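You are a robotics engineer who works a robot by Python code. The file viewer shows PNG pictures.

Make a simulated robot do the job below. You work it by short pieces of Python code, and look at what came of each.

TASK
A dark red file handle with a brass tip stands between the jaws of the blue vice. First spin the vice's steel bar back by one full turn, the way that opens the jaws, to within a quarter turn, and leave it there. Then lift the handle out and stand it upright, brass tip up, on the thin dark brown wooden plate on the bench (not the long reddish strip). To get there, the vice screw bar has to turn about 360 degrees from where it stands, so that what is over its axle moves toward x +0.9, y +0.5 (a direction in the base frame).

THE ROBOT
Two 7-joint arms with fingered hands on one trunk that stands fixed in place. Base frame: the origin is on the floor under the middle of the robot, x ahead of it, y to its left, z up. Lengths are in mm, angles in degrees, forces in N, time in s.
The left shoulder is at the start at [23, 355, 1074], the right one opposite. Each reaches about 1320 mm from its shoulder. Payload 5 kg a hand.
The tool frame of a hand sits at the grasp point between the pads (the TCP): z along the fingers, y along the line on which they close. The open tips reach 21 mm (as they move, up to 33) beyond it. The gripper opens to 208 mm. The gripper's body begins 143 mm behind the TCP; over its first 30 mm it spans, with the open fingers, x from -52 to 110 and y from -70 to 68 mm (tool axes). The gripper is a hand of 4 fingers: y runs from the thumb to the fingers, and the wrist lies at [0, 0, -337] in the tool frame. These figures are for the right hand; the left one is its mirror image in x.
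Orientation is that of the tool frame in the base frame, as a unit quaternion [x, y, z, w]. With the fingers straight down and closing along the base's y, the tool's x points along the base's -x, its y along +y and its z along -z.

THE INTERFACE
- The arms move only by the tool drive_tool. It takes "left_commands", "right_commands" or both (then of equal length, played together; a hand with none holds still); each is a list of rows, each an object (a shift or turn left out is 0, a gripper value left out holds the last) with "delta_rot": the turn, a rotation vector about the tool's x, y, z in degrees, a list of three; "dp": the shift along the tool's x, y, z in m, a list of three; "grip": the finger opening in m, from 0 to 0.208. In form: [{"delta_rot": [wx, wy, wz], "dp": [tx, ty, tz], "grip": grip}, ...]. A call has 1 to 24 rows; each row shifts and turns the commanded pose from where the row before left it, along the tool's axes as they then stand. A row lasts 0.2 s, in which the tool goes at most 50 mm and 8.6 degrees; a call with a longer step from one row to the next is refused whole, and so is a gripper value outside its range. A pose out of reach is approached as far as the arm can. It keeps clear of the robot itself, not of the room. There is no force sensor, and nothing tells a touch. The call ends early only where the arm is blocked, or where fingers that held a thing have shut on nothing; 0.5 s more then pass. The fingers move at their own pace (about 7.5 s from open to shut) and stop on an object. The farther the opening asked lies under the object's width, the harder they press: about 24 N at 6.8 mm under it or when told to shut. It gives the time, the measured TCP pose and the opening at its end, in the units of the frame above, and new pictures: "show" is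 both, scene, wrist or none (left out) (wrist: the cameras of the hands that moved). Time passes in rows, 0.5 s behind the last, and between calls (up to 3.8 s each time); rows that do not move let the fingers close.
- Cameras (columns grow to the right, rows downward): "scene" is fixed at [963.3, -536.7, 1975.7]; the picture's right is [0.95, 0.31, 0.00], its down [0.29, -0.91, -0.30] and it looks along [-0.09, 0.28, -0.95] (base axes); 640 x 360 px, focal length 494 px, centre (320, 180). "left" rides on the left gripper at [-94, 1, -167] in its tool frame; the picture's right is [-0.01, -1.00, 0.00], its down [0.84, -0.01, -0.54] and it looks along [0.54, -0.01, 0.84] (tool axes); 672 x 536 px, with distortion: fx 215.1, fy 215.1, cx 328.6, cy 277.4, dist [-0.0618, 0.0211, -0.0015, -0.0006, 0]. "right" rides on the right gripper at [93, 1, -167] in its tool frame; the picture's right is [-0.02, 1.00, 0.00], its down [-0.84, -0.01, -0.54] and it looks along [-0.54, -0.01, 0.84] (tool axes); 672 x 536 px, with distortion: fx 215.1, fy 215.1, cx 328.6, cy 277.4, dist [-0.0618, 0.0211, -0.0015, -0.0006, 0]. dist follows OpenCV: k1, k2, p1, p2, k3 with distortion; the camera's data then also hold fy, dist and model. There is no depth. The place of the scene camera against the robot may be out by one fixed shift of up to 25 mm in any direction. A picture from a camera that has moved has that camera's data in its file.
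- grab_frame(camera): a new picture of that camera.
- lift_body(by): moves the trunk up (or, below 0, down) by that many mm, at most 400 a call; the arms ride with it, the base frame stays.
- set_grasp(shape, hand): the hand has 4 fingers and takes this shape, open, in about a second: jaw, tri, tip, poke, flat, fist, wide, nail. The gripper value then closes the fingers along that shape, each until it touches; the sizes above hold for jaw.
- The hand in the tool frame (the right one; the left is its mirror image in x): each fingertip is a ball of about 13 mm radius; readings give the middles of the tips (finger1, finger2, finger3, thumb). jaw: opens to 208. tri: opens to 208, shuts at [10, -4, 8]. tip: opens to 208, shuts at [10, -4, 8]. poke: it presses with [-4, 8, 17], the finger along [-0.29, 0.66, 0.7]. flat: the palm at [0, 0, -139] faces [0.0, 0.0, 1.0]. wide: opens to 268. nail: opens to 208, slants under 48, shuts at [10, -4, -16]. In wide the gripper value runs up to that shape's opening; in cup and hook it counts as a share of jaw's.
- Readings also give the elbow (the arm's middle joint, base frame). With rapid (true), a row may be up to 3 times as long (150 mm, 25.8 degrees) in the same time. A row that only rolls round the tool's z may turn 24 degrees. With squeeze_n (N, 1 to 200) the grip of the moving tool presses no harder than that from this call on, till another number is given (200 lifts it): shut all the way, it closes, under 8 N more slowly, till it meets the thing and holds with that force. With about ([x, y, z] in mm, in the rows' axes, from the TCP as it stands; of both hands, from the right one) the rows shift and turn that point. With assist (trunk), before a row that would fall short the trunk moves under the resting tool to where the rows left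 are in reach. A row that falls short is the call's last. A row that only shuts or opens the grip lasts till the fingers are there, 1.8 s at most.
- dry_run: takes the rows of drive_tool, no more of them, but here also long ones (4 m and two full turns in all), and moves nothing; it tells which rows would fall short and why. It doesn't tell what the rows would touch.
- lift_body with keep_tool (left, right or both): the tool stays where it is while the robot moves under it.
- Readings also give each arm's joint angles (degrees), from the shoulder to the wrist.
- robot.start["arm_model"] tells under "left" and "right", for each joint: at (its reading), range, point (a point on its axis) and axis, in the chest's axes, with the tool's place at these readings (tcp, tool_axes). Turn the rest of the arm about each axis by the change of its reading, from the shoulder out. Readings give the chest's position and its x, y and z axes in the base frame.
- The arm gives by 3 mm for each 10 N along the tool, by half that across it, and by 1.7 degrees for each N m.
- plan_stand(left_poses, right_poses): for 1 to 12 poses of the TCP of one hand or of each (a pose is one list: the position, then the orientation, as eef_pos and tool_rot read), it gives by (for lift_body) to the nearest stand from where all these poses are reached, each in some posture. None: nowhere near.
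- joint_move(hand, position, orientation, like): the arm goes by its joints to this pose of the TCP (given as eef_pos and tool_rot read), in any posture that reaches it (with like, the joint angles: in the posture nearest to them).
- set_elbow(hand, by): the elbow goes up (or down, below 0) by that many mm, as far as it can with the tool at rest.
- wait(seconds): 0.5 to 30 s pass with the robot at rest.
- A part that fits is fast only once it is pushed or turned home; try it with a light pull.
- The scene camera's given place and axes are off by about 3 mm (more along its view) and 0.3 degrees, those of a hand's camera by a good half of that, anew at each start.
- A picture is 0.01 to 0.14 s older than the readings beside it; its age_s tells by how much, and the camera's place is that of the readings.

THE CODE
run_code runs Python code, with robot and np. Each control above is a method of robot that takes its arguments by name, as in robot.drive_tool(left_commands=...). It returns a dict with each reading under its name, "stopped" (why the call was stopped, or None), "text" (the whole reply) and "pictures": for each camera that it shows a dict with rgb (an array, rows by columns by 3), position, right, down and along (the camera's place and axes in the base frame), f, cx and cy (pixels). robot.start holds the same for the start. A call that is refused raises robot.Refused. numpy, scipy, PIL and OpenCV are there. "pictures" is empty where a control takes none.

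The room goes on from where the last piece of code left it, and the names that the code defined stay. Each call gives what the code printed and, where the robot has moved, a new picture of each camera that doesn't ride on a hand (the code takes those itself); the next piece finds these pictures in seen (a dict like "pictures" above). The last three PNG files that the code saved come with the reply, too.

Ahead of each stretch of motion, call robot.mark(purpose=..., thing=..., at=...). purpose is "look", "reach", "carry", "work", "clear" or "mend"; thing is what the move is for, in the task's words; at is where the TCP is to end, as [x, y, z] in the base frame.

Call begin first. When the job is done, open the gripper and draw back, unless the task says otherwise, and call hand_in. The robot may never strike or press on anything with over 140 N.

Request:
begin()

```text
The code runs in /workdir/runs/start0.
time: 0.0
left_eef_pos: [451.2, 753.3, 1187.5]
left_tool_rot: [0.0, 1.0, 0.0, 0.001]
left_gripper_width: 207.7
left_shape: jaw
left_fingertips: [[-28.7, 116.9, 7.3], [29.8, 117.5, 7.9], [29.3, -117.1, 8.3], [-28.2, -117.1, 8.2]]
left_joint angles: [12.1, 131.4, 0.4, 91.5, -48.3, 100.8, -88.6]
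left_elbow: [-9.4, 737.9, 1410.7]
right_eef_pos: [575.8, -352.6, 1234.3]
right_tool_rot: [0.108, 0.994, 0.0, 0.0]
right_gripper_width: 207.6
right_shape: jaw
right_fingertips: [[28.8, 115.9, 8.7], [-29.2, 115.7, 9.2], [-29.7, -116.1, 9.1], [29.1, -116.6, 7.2]]
right_joint angles: [135.3, 42.9, -93.7, 90.5, 124.9, -115.2, -23.0]
right_elbow: [311.0, -678.1, 1350.8]
trunk travel left (down, up): [-452.0, 169.0]
chest position: [3.8, 0.1, 1073.6]
chest axes: [[0.9999, 0.0, -0.0119], [0.0, 1.0, 0.0], [0.0119, 0.0, 0.9999]]
at 0 s; pictures: scene
```

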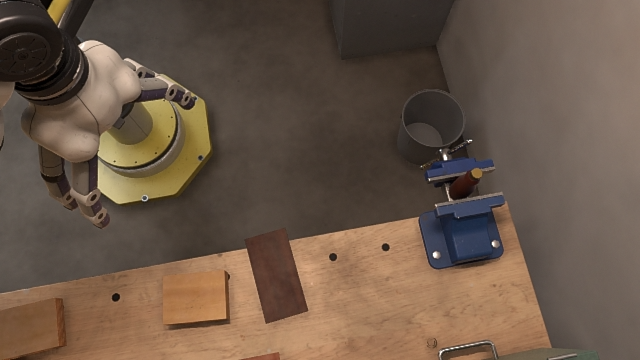

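```python
from PIL import Image
import json
print(robot.start.keys())
print(robot.start['arm_model'])
S=robot.start['pictures']['scene']
print({k:v for k,v in S.items() if k!='rgb'})
im=Image.fromarray(S['rgb']); im.resize((1920,1080),Image.LANCZOS).save('s0.png')
im.crop((390,110,530,290)).resize((980,1260),Image.BICUBIC).save('s1.png')
r=robot.grab_frame(camera='right'); print(r['text']); R0=r['pictures']['right']
l=robot.grab_frame(camera='left'); L0=l['pictures']['left']
print({k:v for k,v in R0.items() if k!='rgb'})
Image.fromarray(np.hstack([L0['rgb'],R0['rgb']])).save('w.png')
```

```text
dict_keys(['stopped', 'text', 'time', 'left_eef_pos', 'left_tool_rot', 'left_gripper_width', 'left_shape', 'left_fingertips', 'left_joint angles', 'left_elbow', 'right_eef_pos', 'right_tool_rot', 'right_gripper_width', 'right_shape', 'right_fingertips', 'right_joint angles', 'right_elbow', 'trunk travel left (down, up)', 'chest position', 'chest axes', 'pictures', 'arm_model'])
{'left': {'at': [12.15, 131.43, 0.44, 91.5, -48.29, 100.79, -88.56], 'range': [[-66.0, 170.0], [-23.0, 147.0], [-147.0, 147.0], [2.0, 144.0], [-164.0, 164.0], [-115.0, 115.0], [-172.0, 172.0]], 'point': [[20.0, 268.6, 0.0], [20.0, 355.3, 0.0], [-1.2, 469.9, 98.9], [-14.6, 737.2, 337.7], [128.6, 761.3, 391.9], [442.0, 753.5, 455.5], [442.7, 753.5, 400.5]], 'axis': [[0.0, -1.0, 0.0], [0.9776, 0.0, 0.2104], [0.1392, -0.7498, -0.6469], [0.1652, 0.6617, -0.7314], [-0.9797, 0.0247, -0.1989], [0.0251, 0.9997, 0.0003], [-0.0119, 0.0, 0.9999]], 'slides': [False, False, False, False, False, False, False], 'tcp': [446.0, 753.5, 118.4], 'tool_axes': [[-0.9999, 0.0001, -0.0119], [0.0001, 1.0, 0.0], [0.0119, 0.0, -0.9999]]}, 'right': {'at': [135.25, 42.88, -93.75, 90.48, 124.95, -115.16, -23.03], 'range': [[-66.0, 170.0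], [-23.0, 147.0], [-147.0, 147.0], [2.0, 144.0], [-164.0, 164.0], [-115.0, 115.0], [-172.0, 172.0]], 'point': [[20.0, -268.6, 0.0], [20.0, -355.3, 0.0], [98.9, -459.4, 79.6], [302.4, -674.9, 281.4], [400.1, -589.0, 365.9], [566.4, -353.3, 504.0], [567.1, -353.3, 449.0]], 'axis': [[0.0, -1.0, 0.0], [0.7102, 0.0, -0.704], [0.5159, -0.6805, 0.5204], [-0.6774, 0.0479, 0.7341], [0.5201, 0.7369, 0.4318], [0.8144, -0.5802, 0.0091], [0.0117, 0.0007, -0.9999]], 'slides': [False, False, False, False, False, False, False], 'tcp': [570.4, -353.1, 166.9], 'tool_axes': [[-0.9765, 0.2152, -0.0112], [0.2152, 0.9766, 0.0032], [0.0117, 0.0007, -0.9999]]}}
{'position': array([ 963.3, -536.7, 1975.7]), 'right': array([0.9523, 0.3052, 0.    ]), 'down': array([ 0.2912, -0.9088, -0.2988]), 'along': array([-0.0912,  0.2845, -0.9543]), 'f': 494.5, 'cx': 320.0, 'cy': 180.0, 'age_s': 0.032}
taken
{'position': array([ 484.2, -331.8, 1401.8]), 'right': array([ 2.303e-01,  9.731e-01, -4.000e-04]), 'down': array([ 0.8206, -0.194 ,  0.5376]), 'along': array([ 0.5232, -0.1241, -0.8431]), 'f': 215.1, 'cx': 328.6, 'cy': 277.4, 'fy': 215.1, 'dist': array([-0.0618,  0.0211, -0.0015, -0.0006,  0.    ]), 'model': 'radial', 'age_s': 0.048}
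at 0 s; pictures: s0.png, s1.png, w.png
```

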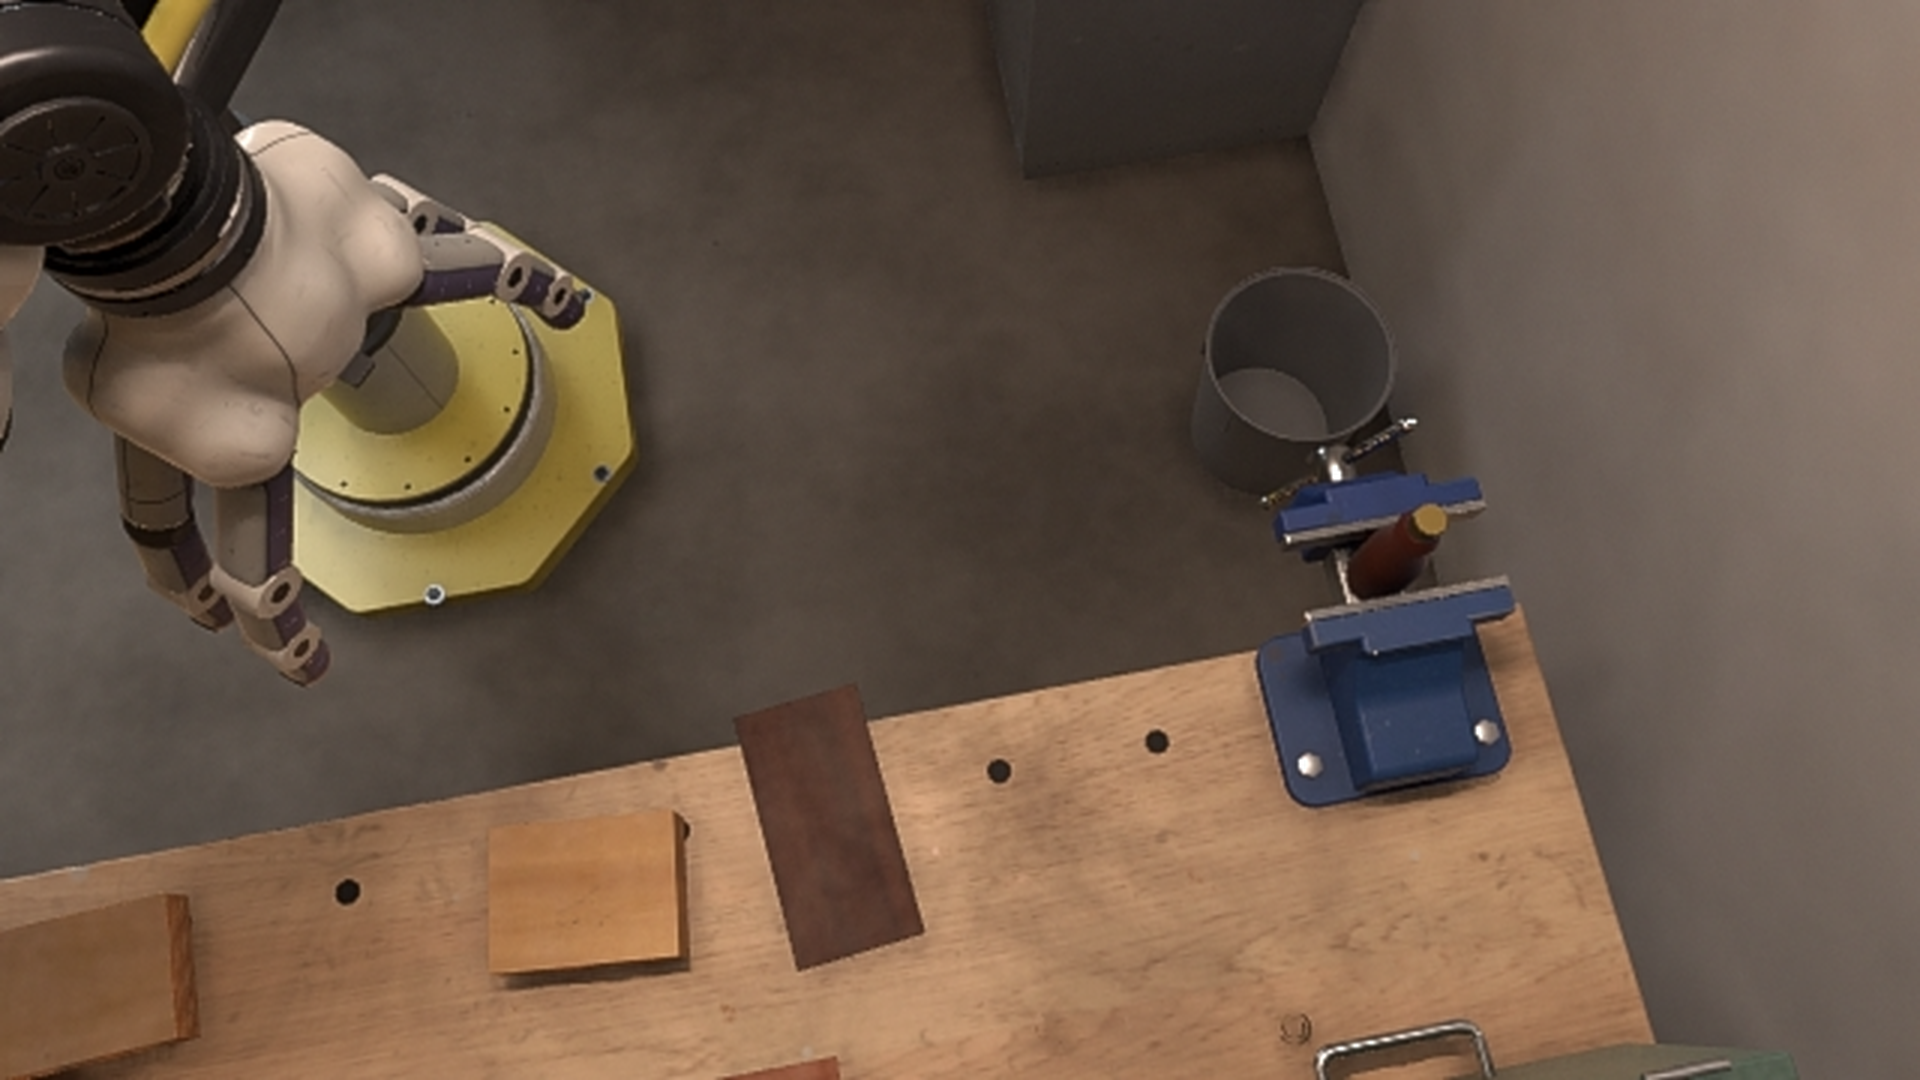

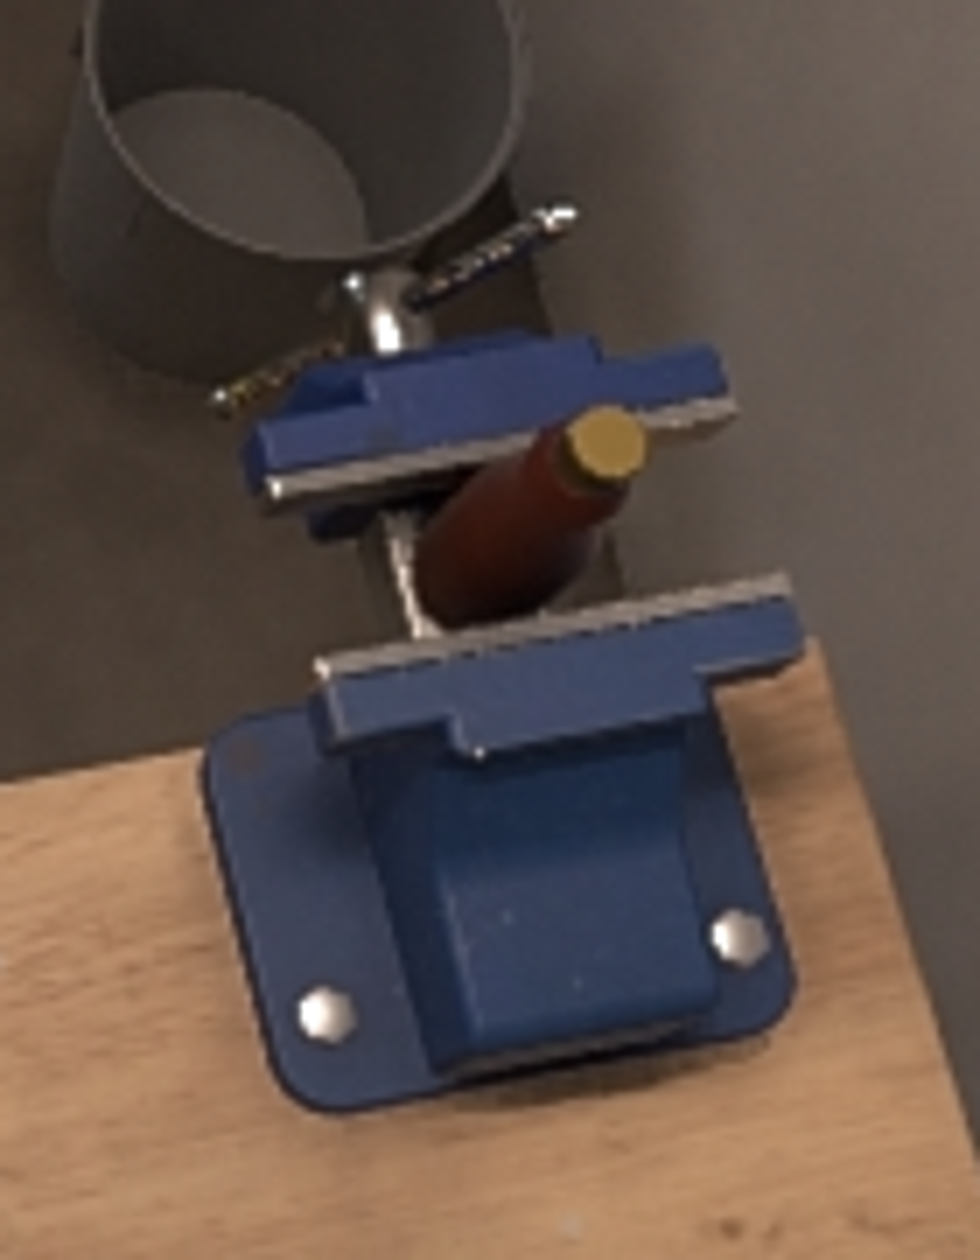

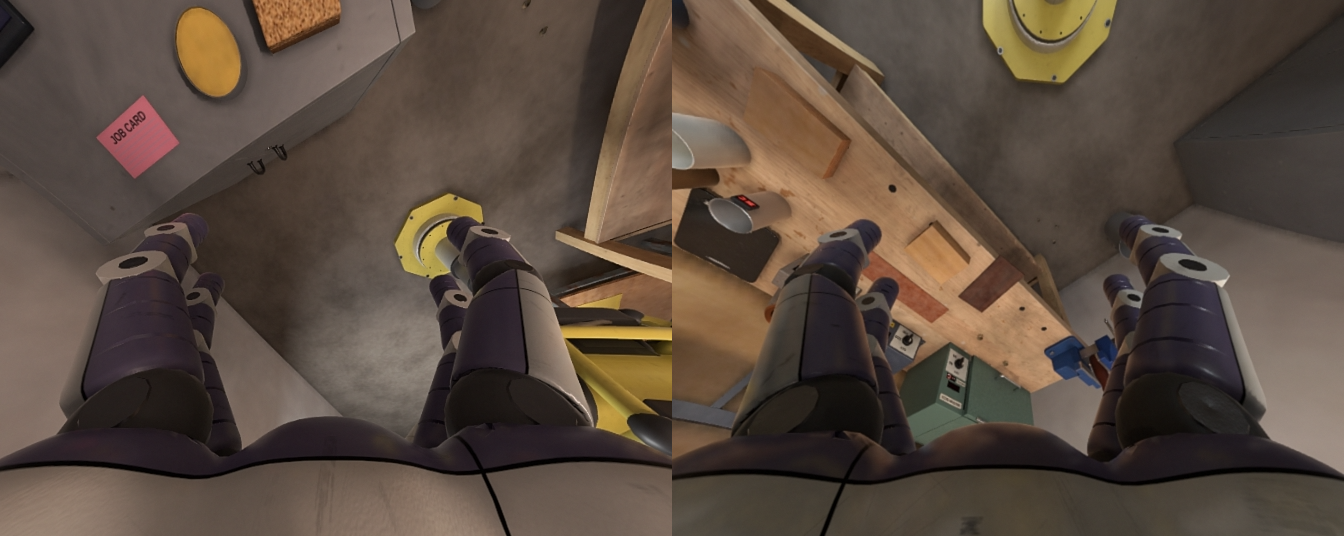

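```python
import cv2
from scipy.spatial.transform import Rotation as Ro
from PIL import ImageDraw
np.set_printoptions(precision=2,suppress=True,linewidth=150)
def ray(P,u,v):
    if 'dist' in P:
        K=np.array([[P['f'],0,P['cx']],[0,P.get('fy',P['f']),P['cy']],[0,0,1]])
        x,y=cv2.undistortPointsIter(np.array([[[u,v]]],float),K,np.array(P['dist'],float),None,None,(3,100,1e-9))[0,0]
    else:
        x,y=(u-P['cx'])/P['f'],(v-P['cy'])/P['f']
    d=np.array(P['along'])+x*np.array(P['right'])+y*np.array(P['down'])
    return np.array(P['position'],float),d/np.linalg.norm(d)
def proj(P,X):
    X=np.atleast_2d(np.array(X,float))-np.array(P['position'])
    c=np.stack([X@P['right'],X@P['down'],X@P['along']],1)
    if 'dist' in P:
        K=np.array([[P['f'],0,P['cx']],[0,P.get('fy',P['f']),P['cy']],[0,0,1]])
        return cv2.projectPoints(c,np.zeros(3),np.zeros(3),K,np.array(P['dist'],float))[0][:,0]
    return c[:,:2]/c[:,2:]*P['f']+[P['cx'],P['cy']]
def onz(P,u,v,z):
    o,d=ray(P,u,v); return o+d*(z-o[2])/d[2]
def tri(*obs):
    A=np.zeros((3,3));b=np.zeros(3);rs=[]
    for P,u,v in obs:
        o,d=ray(P,u,v);M=np.eye(3)-np.outer(d,d);A+=M;b+=M@o;rs.append((M,o))
    X=np.linalg.solve(A,b)
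    return X,np.array([np.linalg.norm(M@(X-o)) for M,o in rs])
def crop(P,box,sc,name,grid=10,gain=1.0,pts=None):
    a=np.clip(255*(P['rgb']/255.)**(1/gain),0,255).astype(np.uint8)
    im=Image.fromarray(a).crop(box).resize(((box[2]-box[0])*sc,(box[3]-box[1])*sc),Image.BICUBIC)
    d=ImageDraw.Draw(im)
    if grid:
        for u in range(-(-box[0]//grid)*grid,box[2],grid):
            x=(u-box[0]+.5)*sc; d.line([x,0,x,8],fill='yellow'); d.text((x+2,8),str(u),fill='yellow')
            for v in range(-(-box[1]//grid)*grid,box[3],grid):
                y=(v-box[1]+.5)*sc; d.point([(x,y),(x+1,y),(x,y+1),(x+1,y+1)],fill='cyan')
        for v in range(-(-box[1]//grid)*grid,box[3],grid):
            y=(v-box[1]+.5)*sc; d.line([0,y,8,y],fill='yellow'); d.text((10,y-5),str(v),fill='yellow')
    if pts is not None:
        for u,v in proj(P,pts):
            x=(u-box[0]+.5)*sc;y=(v-box[1]+.5)*sc; d.ellipse([x-3,y-3,x+3,y+3],outline='lime')
    im.save(name)
crop(R0,(200,170,460,400),5,'a.png',grid=20,gain=1.3)
crop(S,(150,200,410,360),5,'b.png',grid=20,gain=1.2)
crop(R0,(360,300,460,400),12,'c.png',grid=10,gain=1.5)
```

```text
at 0 s; pictures: a.png, b.png, c.png
```

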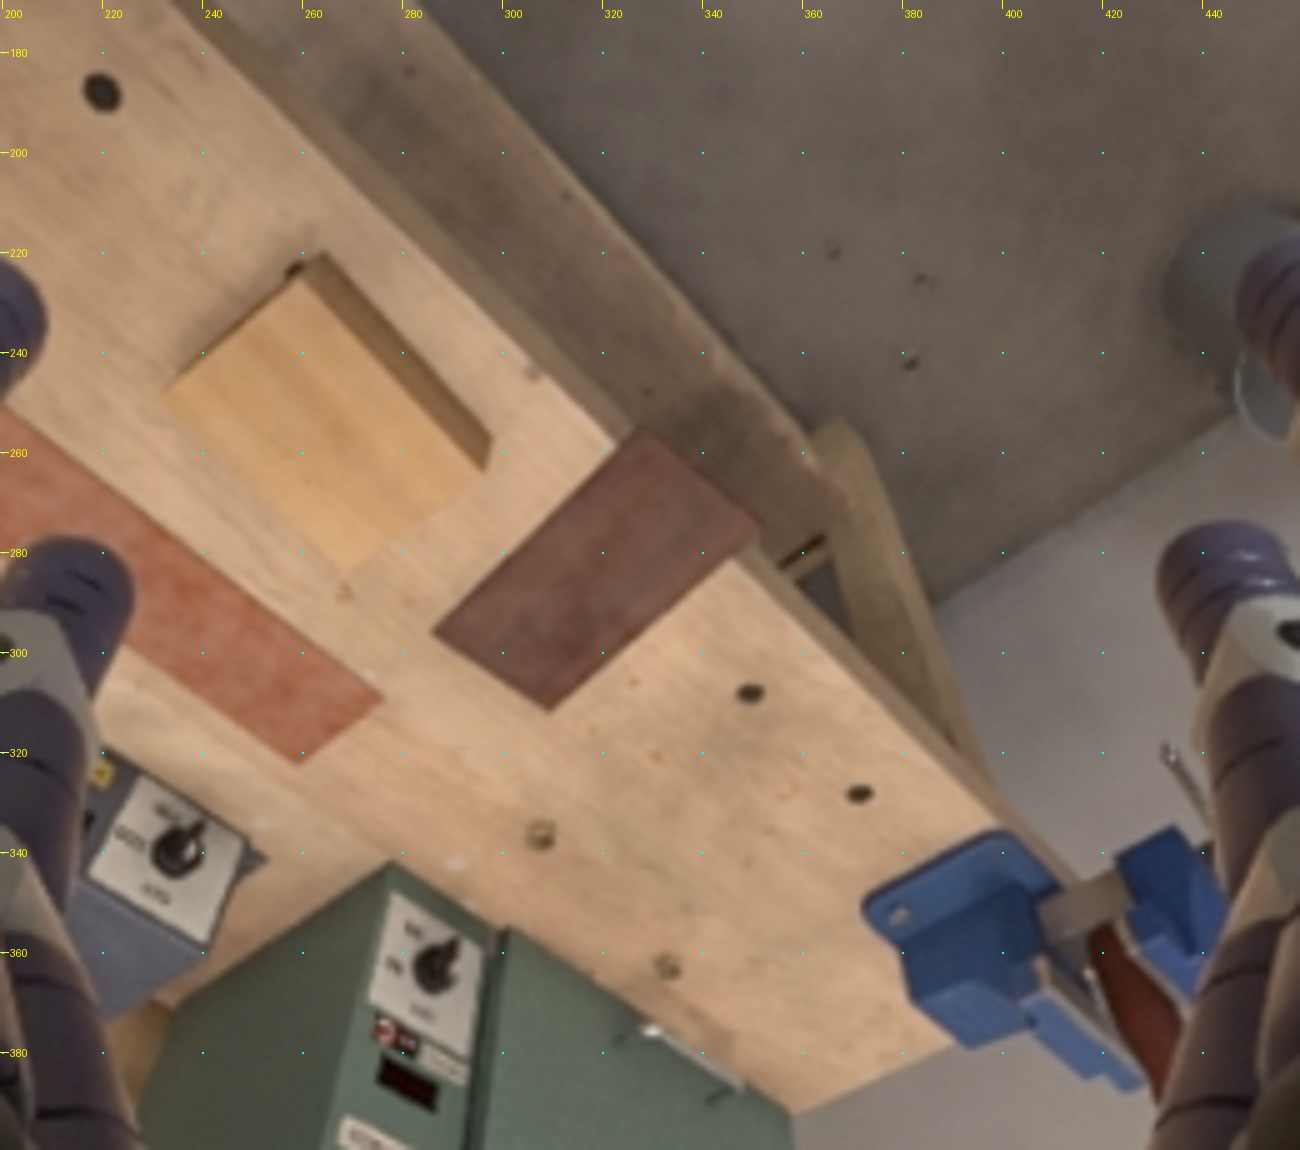

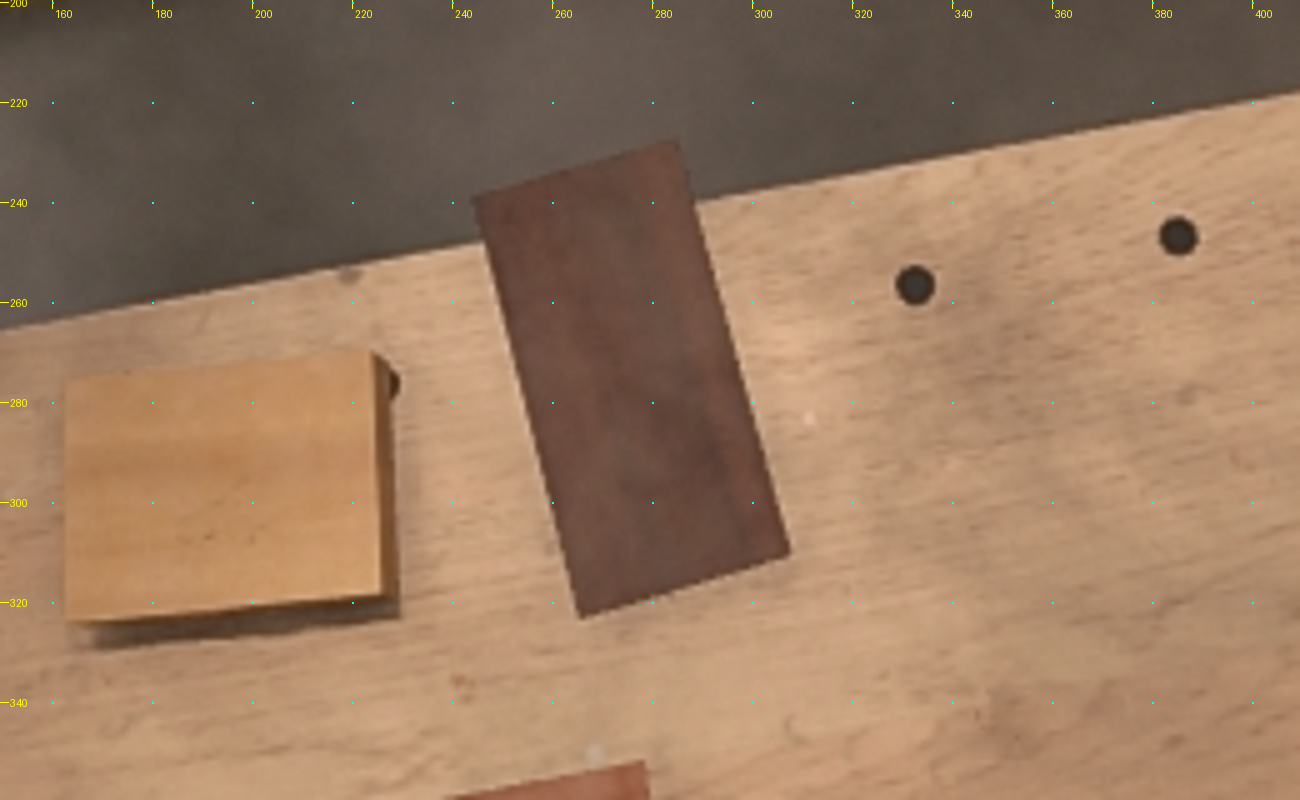

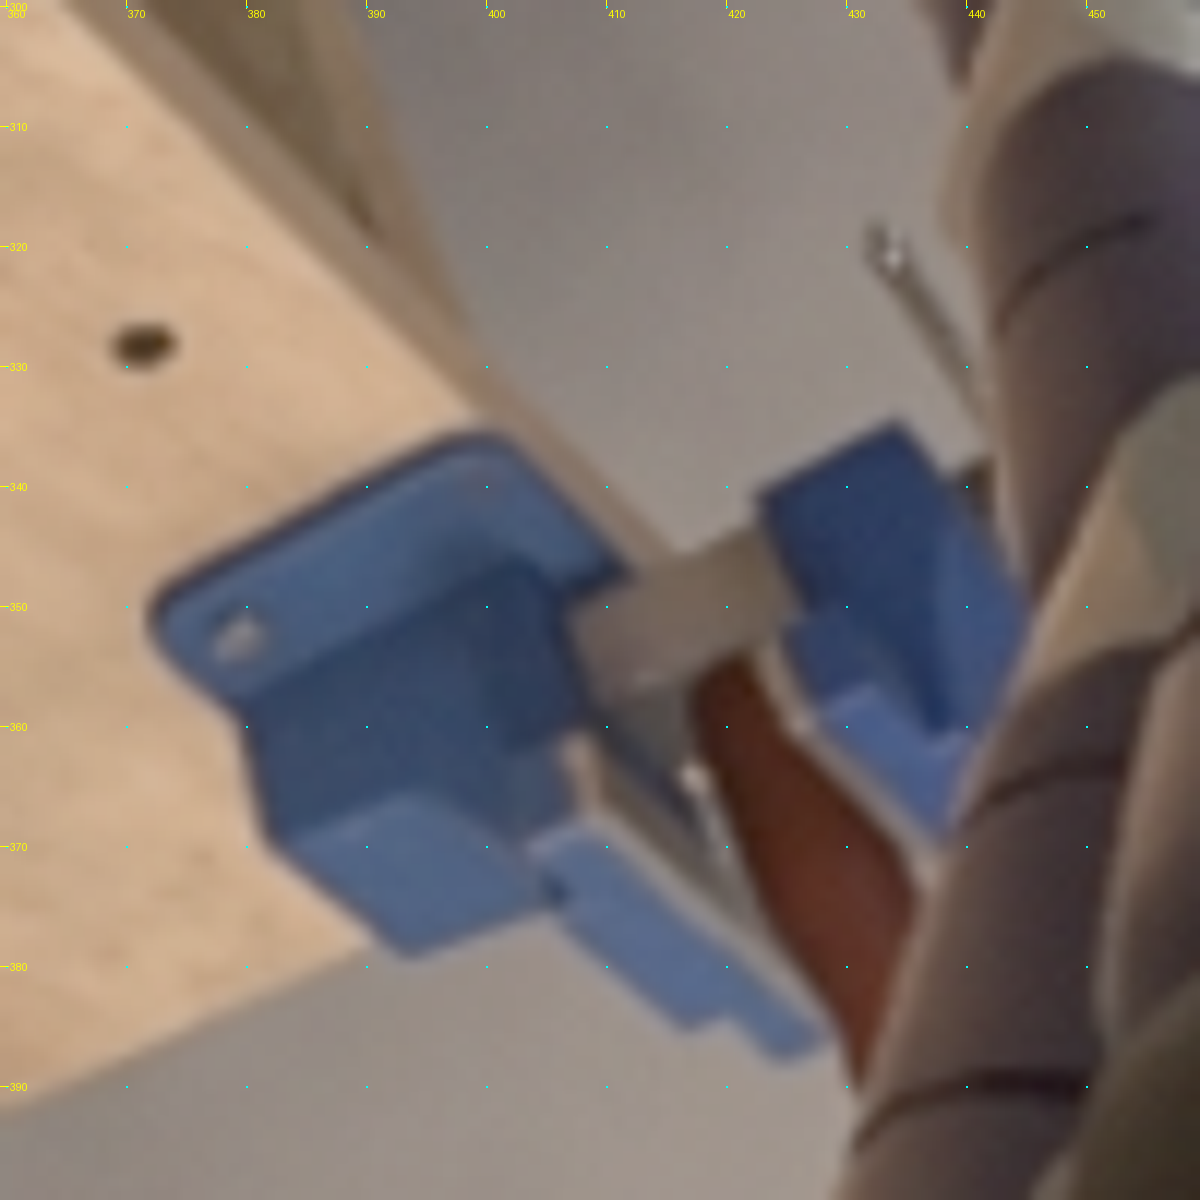

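```python
pairs={'hole0':((115.5,296.8),(220,188)),'hole3':((332.6,256.5),(349.5,308)),'hole4':((385.2,246.6),(371.5,328.2)),
'pl_fl':((244,239),(327.3,254.3)),'pl_fr':((285,227.3),(352,275)),'pl_br':((307.7,310.2),(309.3,312)),'pl_bl':((265.4,323.2),(285.6,295.7)),
'strip':((278.3,351.5),(276.5,309.2)),'bolt':((436.2,254.5),(379.3,352.6)),'blk':((223.5,269.5),(296,263.7)),'spot':((219,254.5),(306,244.3)),
'barend':((421.5,167),(433.3,320.2)),'fj':((435.4,204.7),(409,367)),'mj':((428.7,179.5),(425.7,360.3))}
for k,(a,b) in pairs.items():
    print(k,*tri((S,*a),(R0,*b)))
crop(S,(410,125,520,235),11,'a.png',grid=10,gain=1.5)
Image.fromarray(R0['rgb']).resize((1344,1072),Image.LANCZOS).save('b.png')
```

```text
hole0 [ 513.49 -598.86  872.29] [2.11 2.11]
hole3 [ 939.12 -370.44  875.85] [0.49 0.49]
hole4 [1044.53 -313.32  877.69] [0.02 0.02]
pl_fl [ 737.65 -394.37  876.22] [1.19 1.19]
pl_fr [ 817.09 -340.92  877.9 ] [0.77 0.77]
pl_br [ 922.29 -498.02  880.49] [1.31 1.31]
pl_bl [ 844.44 -551.1   877.86] [1.51 1.51]
strip [ 889.13 -597.12  878.54] [2.16 2.16]
bolt [1153.3  -300.95  899.15] [0.49 0.49]
blk [ 726.68 -474.4   915.06] [1.45 1.45]
spot [ 696.58 -443.26  874.52] [0.55 0.55]
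barend [1077.22  -97.88  859.71] [1.23 1.23]
fj [1109.64 -224.67 1001.45] [0.09 0.09]
mj [1083.27 -176.68 1004.73] [1.17 1.17]
at 0 s; pictures: a.png, b.png
```

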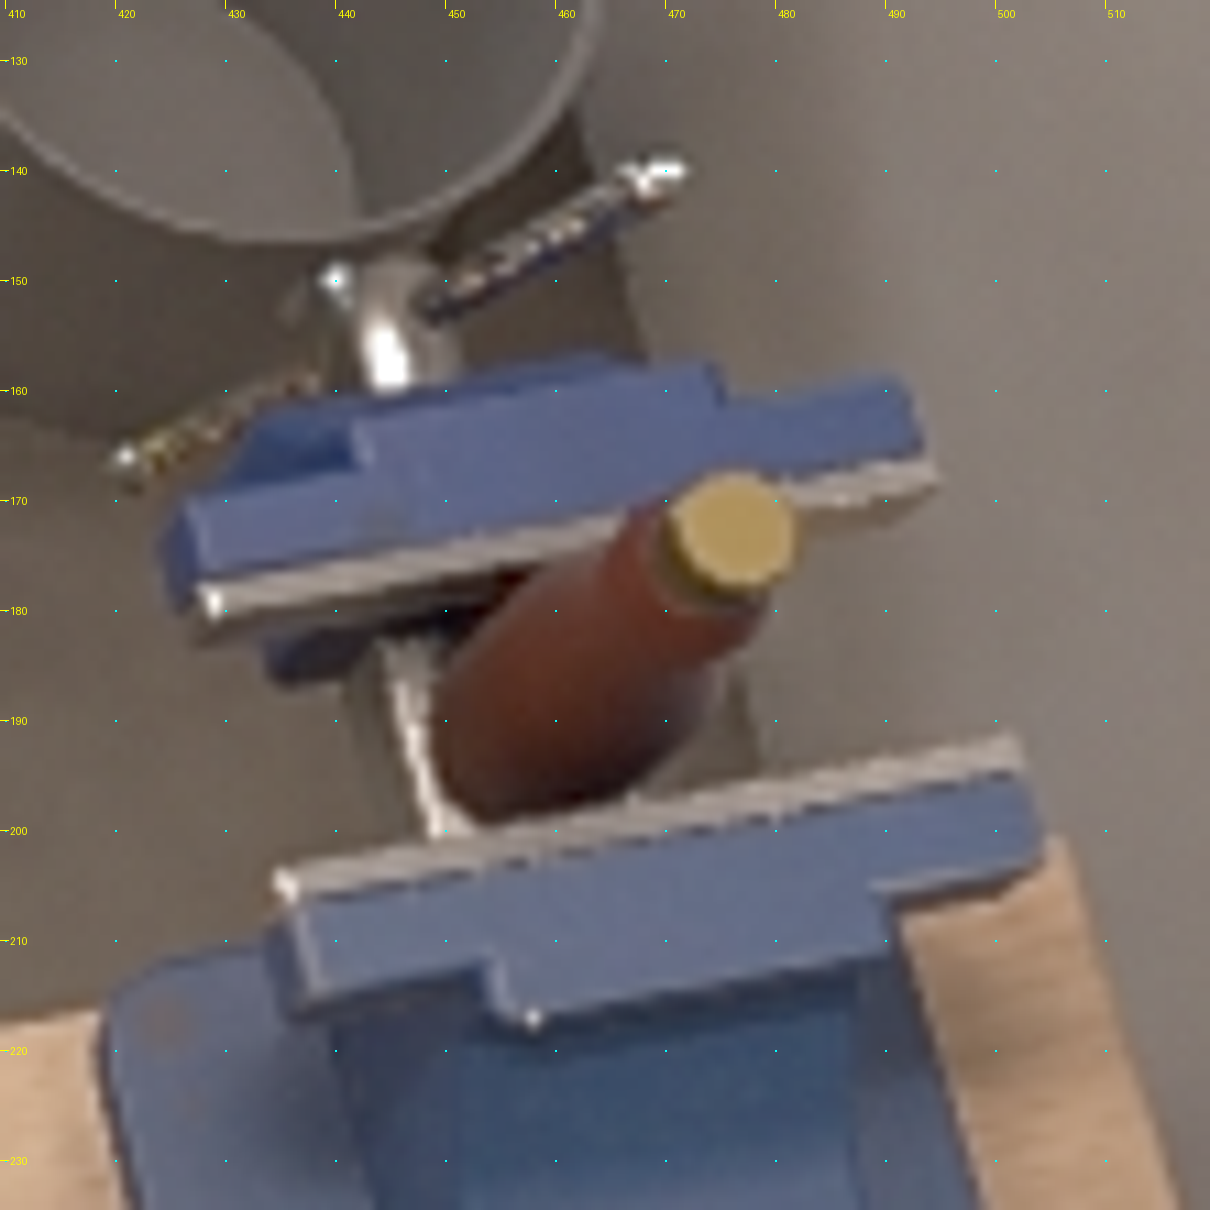

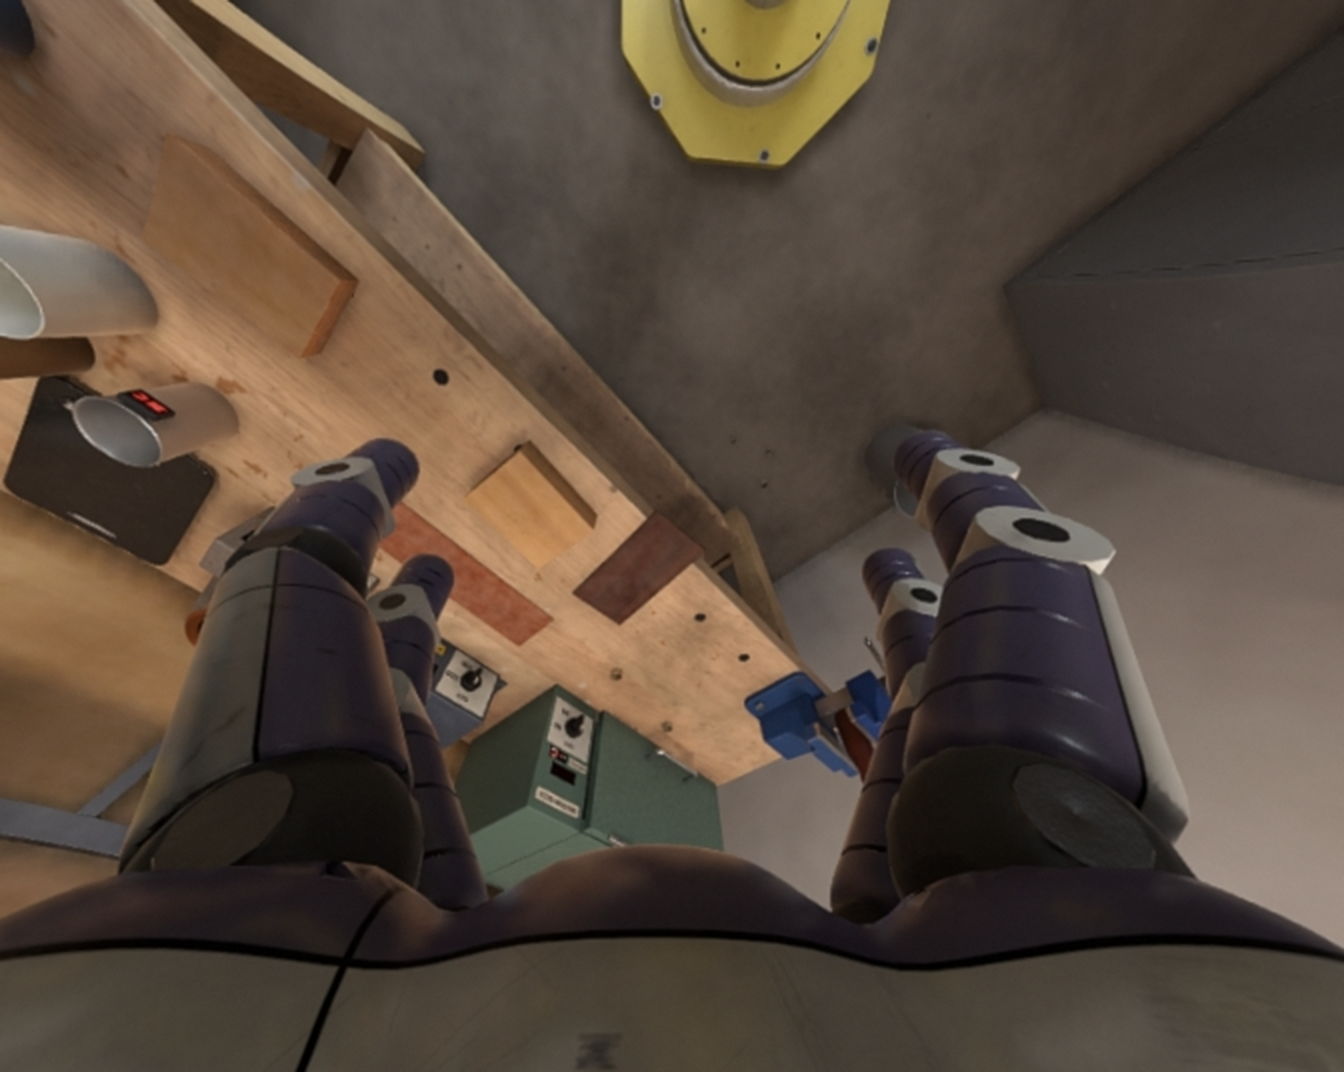

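```python
a=np.radians(28.3); E=np.array([np.cos(a),np.sin(a),0]); N=np.array([-np.sin(a),np.cos(a),0]); Z=np.array([0,0,1.])
B=np.stack([E,N,Z]) 
def loc(X): return np.array(X)@B.T
def glo(x): return np.array(x,float)@B
def onplane(P,u,v,n,c):
    o,d=ray(P,u,v); return o+d*(c-o@n)/(d@n)
for k,(u,v,z) in {'fjL':(434.7,203.6,1003),'fjR':(501.8,191.5,1003),'mjL':(428.3,180.7,1003),'mjR':(495,168.3,1003),'edge1':(0,293,876),'edge2':(418,216.3,876),'corner':(506.3,200.6,876),'end':(551,346,876),'wall1':(436,45,0),'wall2':(467.7,157,0),'cab':(342,59,0)}.items():
    X=onz(S,u,v,z); print(k,X,loc(X))
print('barend',loc([1077.22,-97.88,859.71]))
print('wall via R',loc(onz(R0,522,204,0)),loc(onz(R0,388,291,0)), 'cab',loc(onz(R0,502,143,0)))
print(tri((S,436,45),(R0,522,204)),tri((S,342,59),(R0,502,143)))
print(tri((S,144.3,197.7),(R0,328,50.5)),tri((S,200,157.3),(R0,382,77.3)))
ec=(loc(onz(S,434.7,203.6,1003))[0]+loc(onz(S,501.8,191.5,1003))[0])/2
print('ec',ec)
print('hub',loc(onplane(S,444.5,154,E,ec)),'tip',loc(onplane(S,476.3,172.5,E,ec)))
nb=loc([1077.22,-97.88,859.71])[1]
print('hub',loc(onplane(S,444.5,154,N,nb)),'bar top',loc(onplane(S,469.5,140.5,N,nb)))
```

```text
fjL [1107.5  -223.45 1003.  ] [ 869.19 -721.79 1003.  ]
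fjR [1232.14 -156.66 1003.  ] [1010.61 -722.08 1003.  ]
mjL [1083.29 -180.05 1003.  ] [ 868.45 -672.11 1003.  ]
mjR [1208.65 -111.56 1003.  ] [1011.3  -671.23 1003.  ]
edge1 [ 274.06 -666.47  876.  ] [ -74.67 -716.74  876.  ]
edge2 [1097.24 -223.23  876.  ] [ 860.26 -716.74  876.  ]
corner [1281.47 -125.34  876.  ] [1068.88 -717.89  876.  ]
end [1434.01 -409.49  876.  ] [ 1068.48 -1040.4    876.  ]
wall1 [1082.59  831.1     0.  ] [1347.21  218.52    0.  ]
wall2 [1340.82  341.33    0.  ] [1342.38 -335.13    0.  ]
cab [694.05 630.21   0.  ] [909.87 225.84   0.  ]
barend [ 902.06 -596.88  859.71]
wall via R [1355.68  213.57    0.  ] [1354.49 -842.89    0.  ] cab [916.4  226.08   0.  ]
(array([1081.49,  812.02,   24.92]), array([1.57, 1.57])) (array([696.65, 618.75,  20.48]), array([0.57, 0.57]))
(array([ 128.37, -250.46,   53.07]), array([0.31, 0.31])) (array([276.2 , -19.89,  50.14]), array([0.59, 0.59]))
ec 939.90010691646
hub [ 939.9  -598.89  931.89] tip [ 939.9  -693.87 1082.2 ]
hub [ 942.01 -596.88  925.54] bar top [ 981.57 -596.88  989.05]
at 0 s; pictures: none, as the robot has not moved
```

```python
from scipy.optimize import least_squares
AM=robot.start['arm_model']
st=dict(robot.start)
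def fk(h,q,full=False,chest=None):
    m=AM[h]; R=np.eye(3); t=np.zeros(3); pts=[]
    for i in range(7):
        p=np.array(m['point'][i]); ax=np.array(m['axis'][i]); ax=ax/np.linalg.norm(ax)
        pts.append(R@p+t)
        Ri=Ro.from_rotvec(ax*np.radians(q[i]-m['at'][i])).as_matrix()
        t=R@(p-Ri@p)+t; R=R@Ri
    C=np.array(st['chest axes']).T; c=np.array(st['chest position']) if chest is None else np.array(chest)
    P=C@(R@np.array(m['tcp'])+t)+c; T=C@R@np.array(m['tool_axes']).T
    if full: return P,T,np.array(pts)@C.T+c
    return P,T
def ik(h,P,T,q0,w=0.02,chest=None):
    lo,hi=np.array(AM[h]['range']).T; q0=np.clip(q0,lo+1e-3,hi-1e-3)
    def f(q):
        p,t=fk(h,q,chest=chest); return np.r_[p-P,300*Ro.from_matrix(t@T.T).as_rotvec(),w*(q-q0)]
    r=least_squares(f,q0,bounds=(lo,hi)); return r.x,np.linalg.norm(r.fun[:6])
print(fk('left',st['left_joint angles'])); print(fk('right',st['right_joint angles']))
hub=glo([941,-597,925])
def Tbar(phi):  # tool x along the bar direction phi (from up toward +E)
    x=np.cos(np.radians(phi))*Z+np.sin(np.radians(phi))*E; z=-N
    return np.stack([x,np.cross(z,x),z],1)
rng=np.random.default_rng(0)
for h in ['left','right']:
  for phi in [31.6,121.6,211.6,301.6]:
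    q,e=ik(h,hub+8*N,Tbar(phi),np.array(st[h+'_joint angles']))
    print(h,phi,q,round(e,1),fk(h,q,True)[2][3])
for phi in [31.6,211.6]:
    print(robot.plan_stand(left_poses=[list(hub+8*N)+list(Ro.from_matrix(Tbar(phi)).as_quat())])['text'])
```

```text
(array([ 451.13,  753.88, 1185.84]), array([[-1.,  0., -0.],
       [ 0.,  1., -0.],
       [ 0., -0., -1.]]))
(array([ 575.89, -353.31, 1234.43]), array([[-0.98,  0.22,  0.  ],
       [ 0.22,  0.98,  0.  ],
       [-0.  ,  0.  , -1.  ]]))
left 31.6 [-66.   147.    51.97  89.91  82.81  15.66 -32.78] 211.7 [ 440.    608.42 1227.71]
left 121.6 [ -66.    147.     51.97   89.94  -97.08  -15.66 -122.89] 211.7 [ 440.    608.42 1227.71]
left 211.6 [-66.   147.    51.97  89.94 -97.05 -15.66 -32.93] 211.7 [ 440.    608.42 1227.72]
left 301.6 [ -66.    147.     51.97   89.9    82.79   15.67 -122.76] 211.7 [ 440.    608.42 1227.71]
right 31.6 [  98.73  -22.   -147.     40.25   56.61  -90.15 -172.  ] 123.5 [ 488.51 -145.59 1107.6 ]
right 121.6 [ 81.6  -23.   -90.26  17.49  -4.07 -90.97  65.55] 80.6 [ 472.63 -121.88 1001.4 ]
right 211.6 [ 81.6  -23.   -90.29  17.49  -4.03 -90.97 -24.44] 80.6 [ 472.63 -121.88 1001.42]
right 301.6 [  81.61  -23.    -90.32   17.49   -3.99  -90.97 -114.43] 80.6 [ 472.64 -121.88 1001.45]
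by: -400.0
by: -400.0
at 0 s; pictures: scene
```

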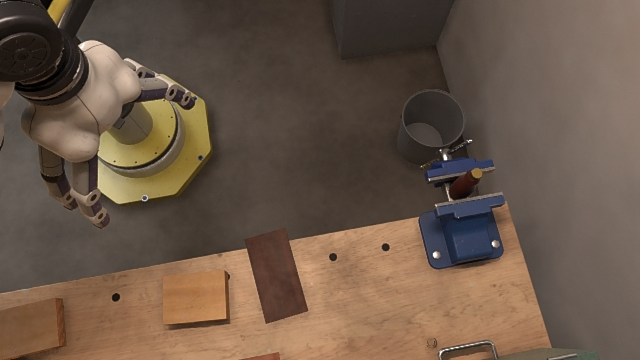

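```python
def multi(h,P,T,n=30,chest=None):
    lo,hi=np.array(AM[h]['range']).T; out=[]
    for i in range(n):
        q,e=ik(h,P,T,rng.uniform(lo,hi),w=0.002,chest=chest); out.append((e,q))
    out.sort(key=lambda t:t[0]); return out
for e,q in multi('left',hub+8*N,Tbar(31.6))[:12]: print(round(e,1),q,fk('left',q,True)[2][3])
pts=fk('left',st['left_joint angles'],True)[2]
print(np.linalg.norm(pts[3]-pts[1]),np.linalg.norm(pts[5]-pts[3]),np.linalg.norm(hub+345*N-pts[1]),hub)
def pose(h): return np.array(st[h+'_eef_pos'],float),Ro.from_quat(st[h+'_tool_rot']).as_matrix()
def row(P0,T0,P1,T1,g=None):
    r={'dp':(T0.T@(P1-P0)/1000).tolist(),'delta_rot':np.degrees(Ro.from_matrix(T0.T@T1).as_rotvec()).tolist()}
    if g is not None: r['grip']=g/1000
    return r
P0,T0=pose('left')
for phi in [31.6,211.6]:
    print(robot.dry_run(left_commands=[row(P0,T0,hub+100*N,Tbar(phi)),row(hub+100*N,Tbar(phi),hub+8*N,Tbar(phi))])['text'])
```

```text
0.0 [  63.96  -17.16   26.     40.58 -125.46   64.84   41.66] [478.02 220.56 882.12]
0.0 [  94.95  -22.52  133.61   40.52  -29.01  -72.14 -172.  ] [ 505.39  185.02 1083.67]
0.0 [  62.94   -2.11  -18.21   40.52   95.41  -49.07 -133.35] [490.58 325.02 867.78]
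0.0 [  64.12  -17.47   27.01   40.58 -126.32   65.14   41.42] [477.93 218.49 883.38]
0.0 [ 82.71  11.44 -93.43  40.54  12.89  33.4   14.74] [ 525.42  420.17 1000.95]
0.0 [  97.93    2.58 -147.     40.52   79.7    47.29   -5.46] [ 533.63  358.13 1106.87]
0.0 [ 83.78  11.35 -96.62  40.54  17.51  33.7   12.75] [ 526.51  419.53 1008.29]
0.0 [  83.42   11.38  -95.57   40.53 -164.    -33.61 -166.61] [ 526.15  419.7  1005.76]
0.0 [  86.46   10.84 -104.77   40.53 -151.02  -34.86 -172.  ] [ 528.98  415.99 1026.67]
0.0 [  84.86   11.19  -99.89   40.53 -157.84  -34.11 -169.22] [ 527.55  418.38 1015.62]
0.0 [  61.96   -9.78    3.76   40.52   74.13  -57.39 -134.3 ] [482.41 271.24 864.4 ]
0.0 [ 74.55  10.19 -68.73  40.56 -23.14  34.18  30.49] [515.25 411.48 945.32]
510.9592357816681 471.8189379006438 945.1790057482009 [1111.56  -79.53  925.  ]
left hand would fall short: row 1, 2 (row 1: joint 1, 2 at its end (1 is at the shoulder); short by 275.0 mm and 44.0 degrees; another posture of the arm reaches the last pose; with assist the robot looks for a place from which the rows are in reach)
left fingertips at the last pose, as now bent (base frame): [[1009.0, -134.0, 960.0], [1036.0, -119.0, 1009.0], [1211.0, -25.0, 887.0], [1184.0, -39.0, 837.0]]
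left hand would fall short: row 1, 2 (row 1: joint 1, 7 at its end (1 is at the shoulder); short by 149.0 mm and 14.0 degrees; another posture of the arm reaches the last pose; with assist the robot looks for a place from which the rows are in reach)
left fingertips at the last pose, as now bent (base frame): [[1211.0, -25.0, 887.0], [1184.0, -39.0, 837.0], [1009.0, -134.0, 960.0], [1036.0, -119.0, 1009.0]]
at 0 s; pictures: scene
```

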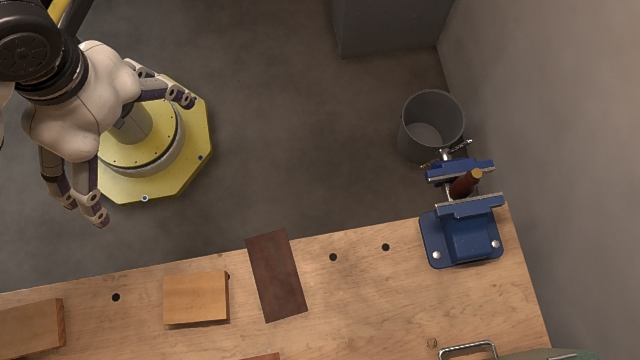

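```python
crop(L0,(0,0,672,536),2,'a.png',grid=50,gain=1.4,pts=[[696,620,z] for z in range(0,1100,100)])
print('wall',loc(onz(L0,222,300,0)),loc(onz(L0,343,415,0)),onz(L0,343,415,0))
q0=np.array(st['left_joint angles'])
qg,e=ik('left',hub+8*N,Tbar(211.6),np.array([82,11,-92,40,12,33,-165.])); print(qg,e)
for d in [120,200]:
  qp,e=ik('left',hub+d*N,Tbar(211.6),qg); print(d,qp,e)
  for s in np.linspace(0,1,9):
    P,T,pts=fk('left',q0+(qp-q0)*s,True); print(round(s,2),'tcp',P,'loc',loc(P),'elb',pts[3],'wr',pts[5])
print(Tbar(211.6))
```

```text
wall [ 275.84 1678.      0.  ] [-1933.78  1634.85     0.  ] [-2477.71   522.67     0.  ]
[  82.43   11.45  -92.56   40.53   11.63   33.35 -164.7 ] 0.00015027799867510129
120 [  81.71   26.85  -91.42   60.48   11.8    28.87 -166.65] 0.00466178552301999
0.0 tcp [ 451.13  753.88 1185.84] loc [ 754.61  449.9  1185.84] elb [  -6.44  737.49 1411.25] wr [ 451.67  754.02 1522.96]
0.12 tcp [ 493.99  777.71 1109.09] loc [ 803.65  450.56 1109.09] elb [ -22.91  807.35 1307.12] wr [ 426.74  899.96 1415.98]
0.25 tcp [ 565.66  770.85 1040.22] loc [ 863.5   410.54 1040.22] elb [  -4.11  850.78 1195.44] wr [ 442.43  982.67 1271.73]
0.38 tcp [659.99 731.63 982.73] loc [927.97 331.29 982.73] elb [  49.04  865.43 1091.17] wr [ 501.79  994.43 1122.6 ]
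0.5 tcp [767.66 655.   939.4 ] loc [986.44 212.77 939.4 ] elb [ 130.05  850.86 1007.71] wr [593.67 937.83 997.56]
0.62 tcp [875.18 537.64 913.23] loc [1025.47   58.47  913.23] elb [228.   808.52 954.79] wr [697.88 824.36 915.13]
0.75 tcp [966.39 383.58 905.06] loc [1032.73 -120.42  905.06] elb [329.42 741.55 937.11] wr [792.56 671.4  880.69]
0.88 tcp [1027.76  206.33  911.25] loc [1002.73 -305.58  911.25] elb [420.51 654.4  953.83] wr [860.91 498.36 888.18]
1.0 tcp [1054.67   26.13  925.  ] loc [ 941. -477.  925.] elb [489.3  552.48 998.99] wr [894.84 322.95 925.06]
200 [  81.24   35.88  -91.19   69.66   11.78   28.77 -167.25] 0.005876110113433361
0.0 tcp [ 451.13  753.88 1185.84] loc [ 754.61  449.9  1185.84] elb [  -6.44  737.49 1411.25] wr [ 451.67  754.02 1522.96]
0.12 tcp [ 488.91  771.54 1111.66] loc [ 796.25  447.54 1111.66] elb [ -25.71  802.62 1315.5 ] wr [ 426.    888.05 1421.68]
0.25 tcp [ 553.24  760.65 1047.68] loc [ 847.73  407.45 1047.68] elb [ -13.19  845.65 1212.56] wr [ 436.72  965.75 1288.52]
0.38 tcp [638.09 722.01 996.7 ] loc [904.12 333.2  996.7 ] elb [  30.82  864.61 1115.09] wr [ 486.69  981.   1150.49]
0.5 tcp [735.24 652.76 959.4 ] loc [956.83 226.18 959.4 ] elb [ 101.47  858.94 1034.71] wr [ 566.99  935.74 1032.  ]
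0.62 tcp [833.7  549.96 936.05] loc [994.79  88.98 936.05] elb [190.14 829.48 980.3 ] wr [660.84 839.09 949.24]
0.75 tcp [920.29 415.33 925.63] loc [1007.2   -70.61  925.63] elb [285.85 778.29 956.89] wr [749.39 705.37 907.7 ]
0.88 tcp [983.06 258.51 924.1 ] loc [ 988.12 -238.45  924.1 ] elb [376.88 708.51 965.12] wr [817.4  551.36 903.08]
1.0 tcp [1016.75   96.57  925.  ] loc [ 941. -397.  925.] elb [ 452.44  624.01 1001.39] wr [856.92 393.39 925.06]
[[-0.46  0.75  0.47]
 [-0.25  0.4  -0.88]
 [-0.85 -0.52 -0.  ]]
at 0 s; pictures: a.png
```

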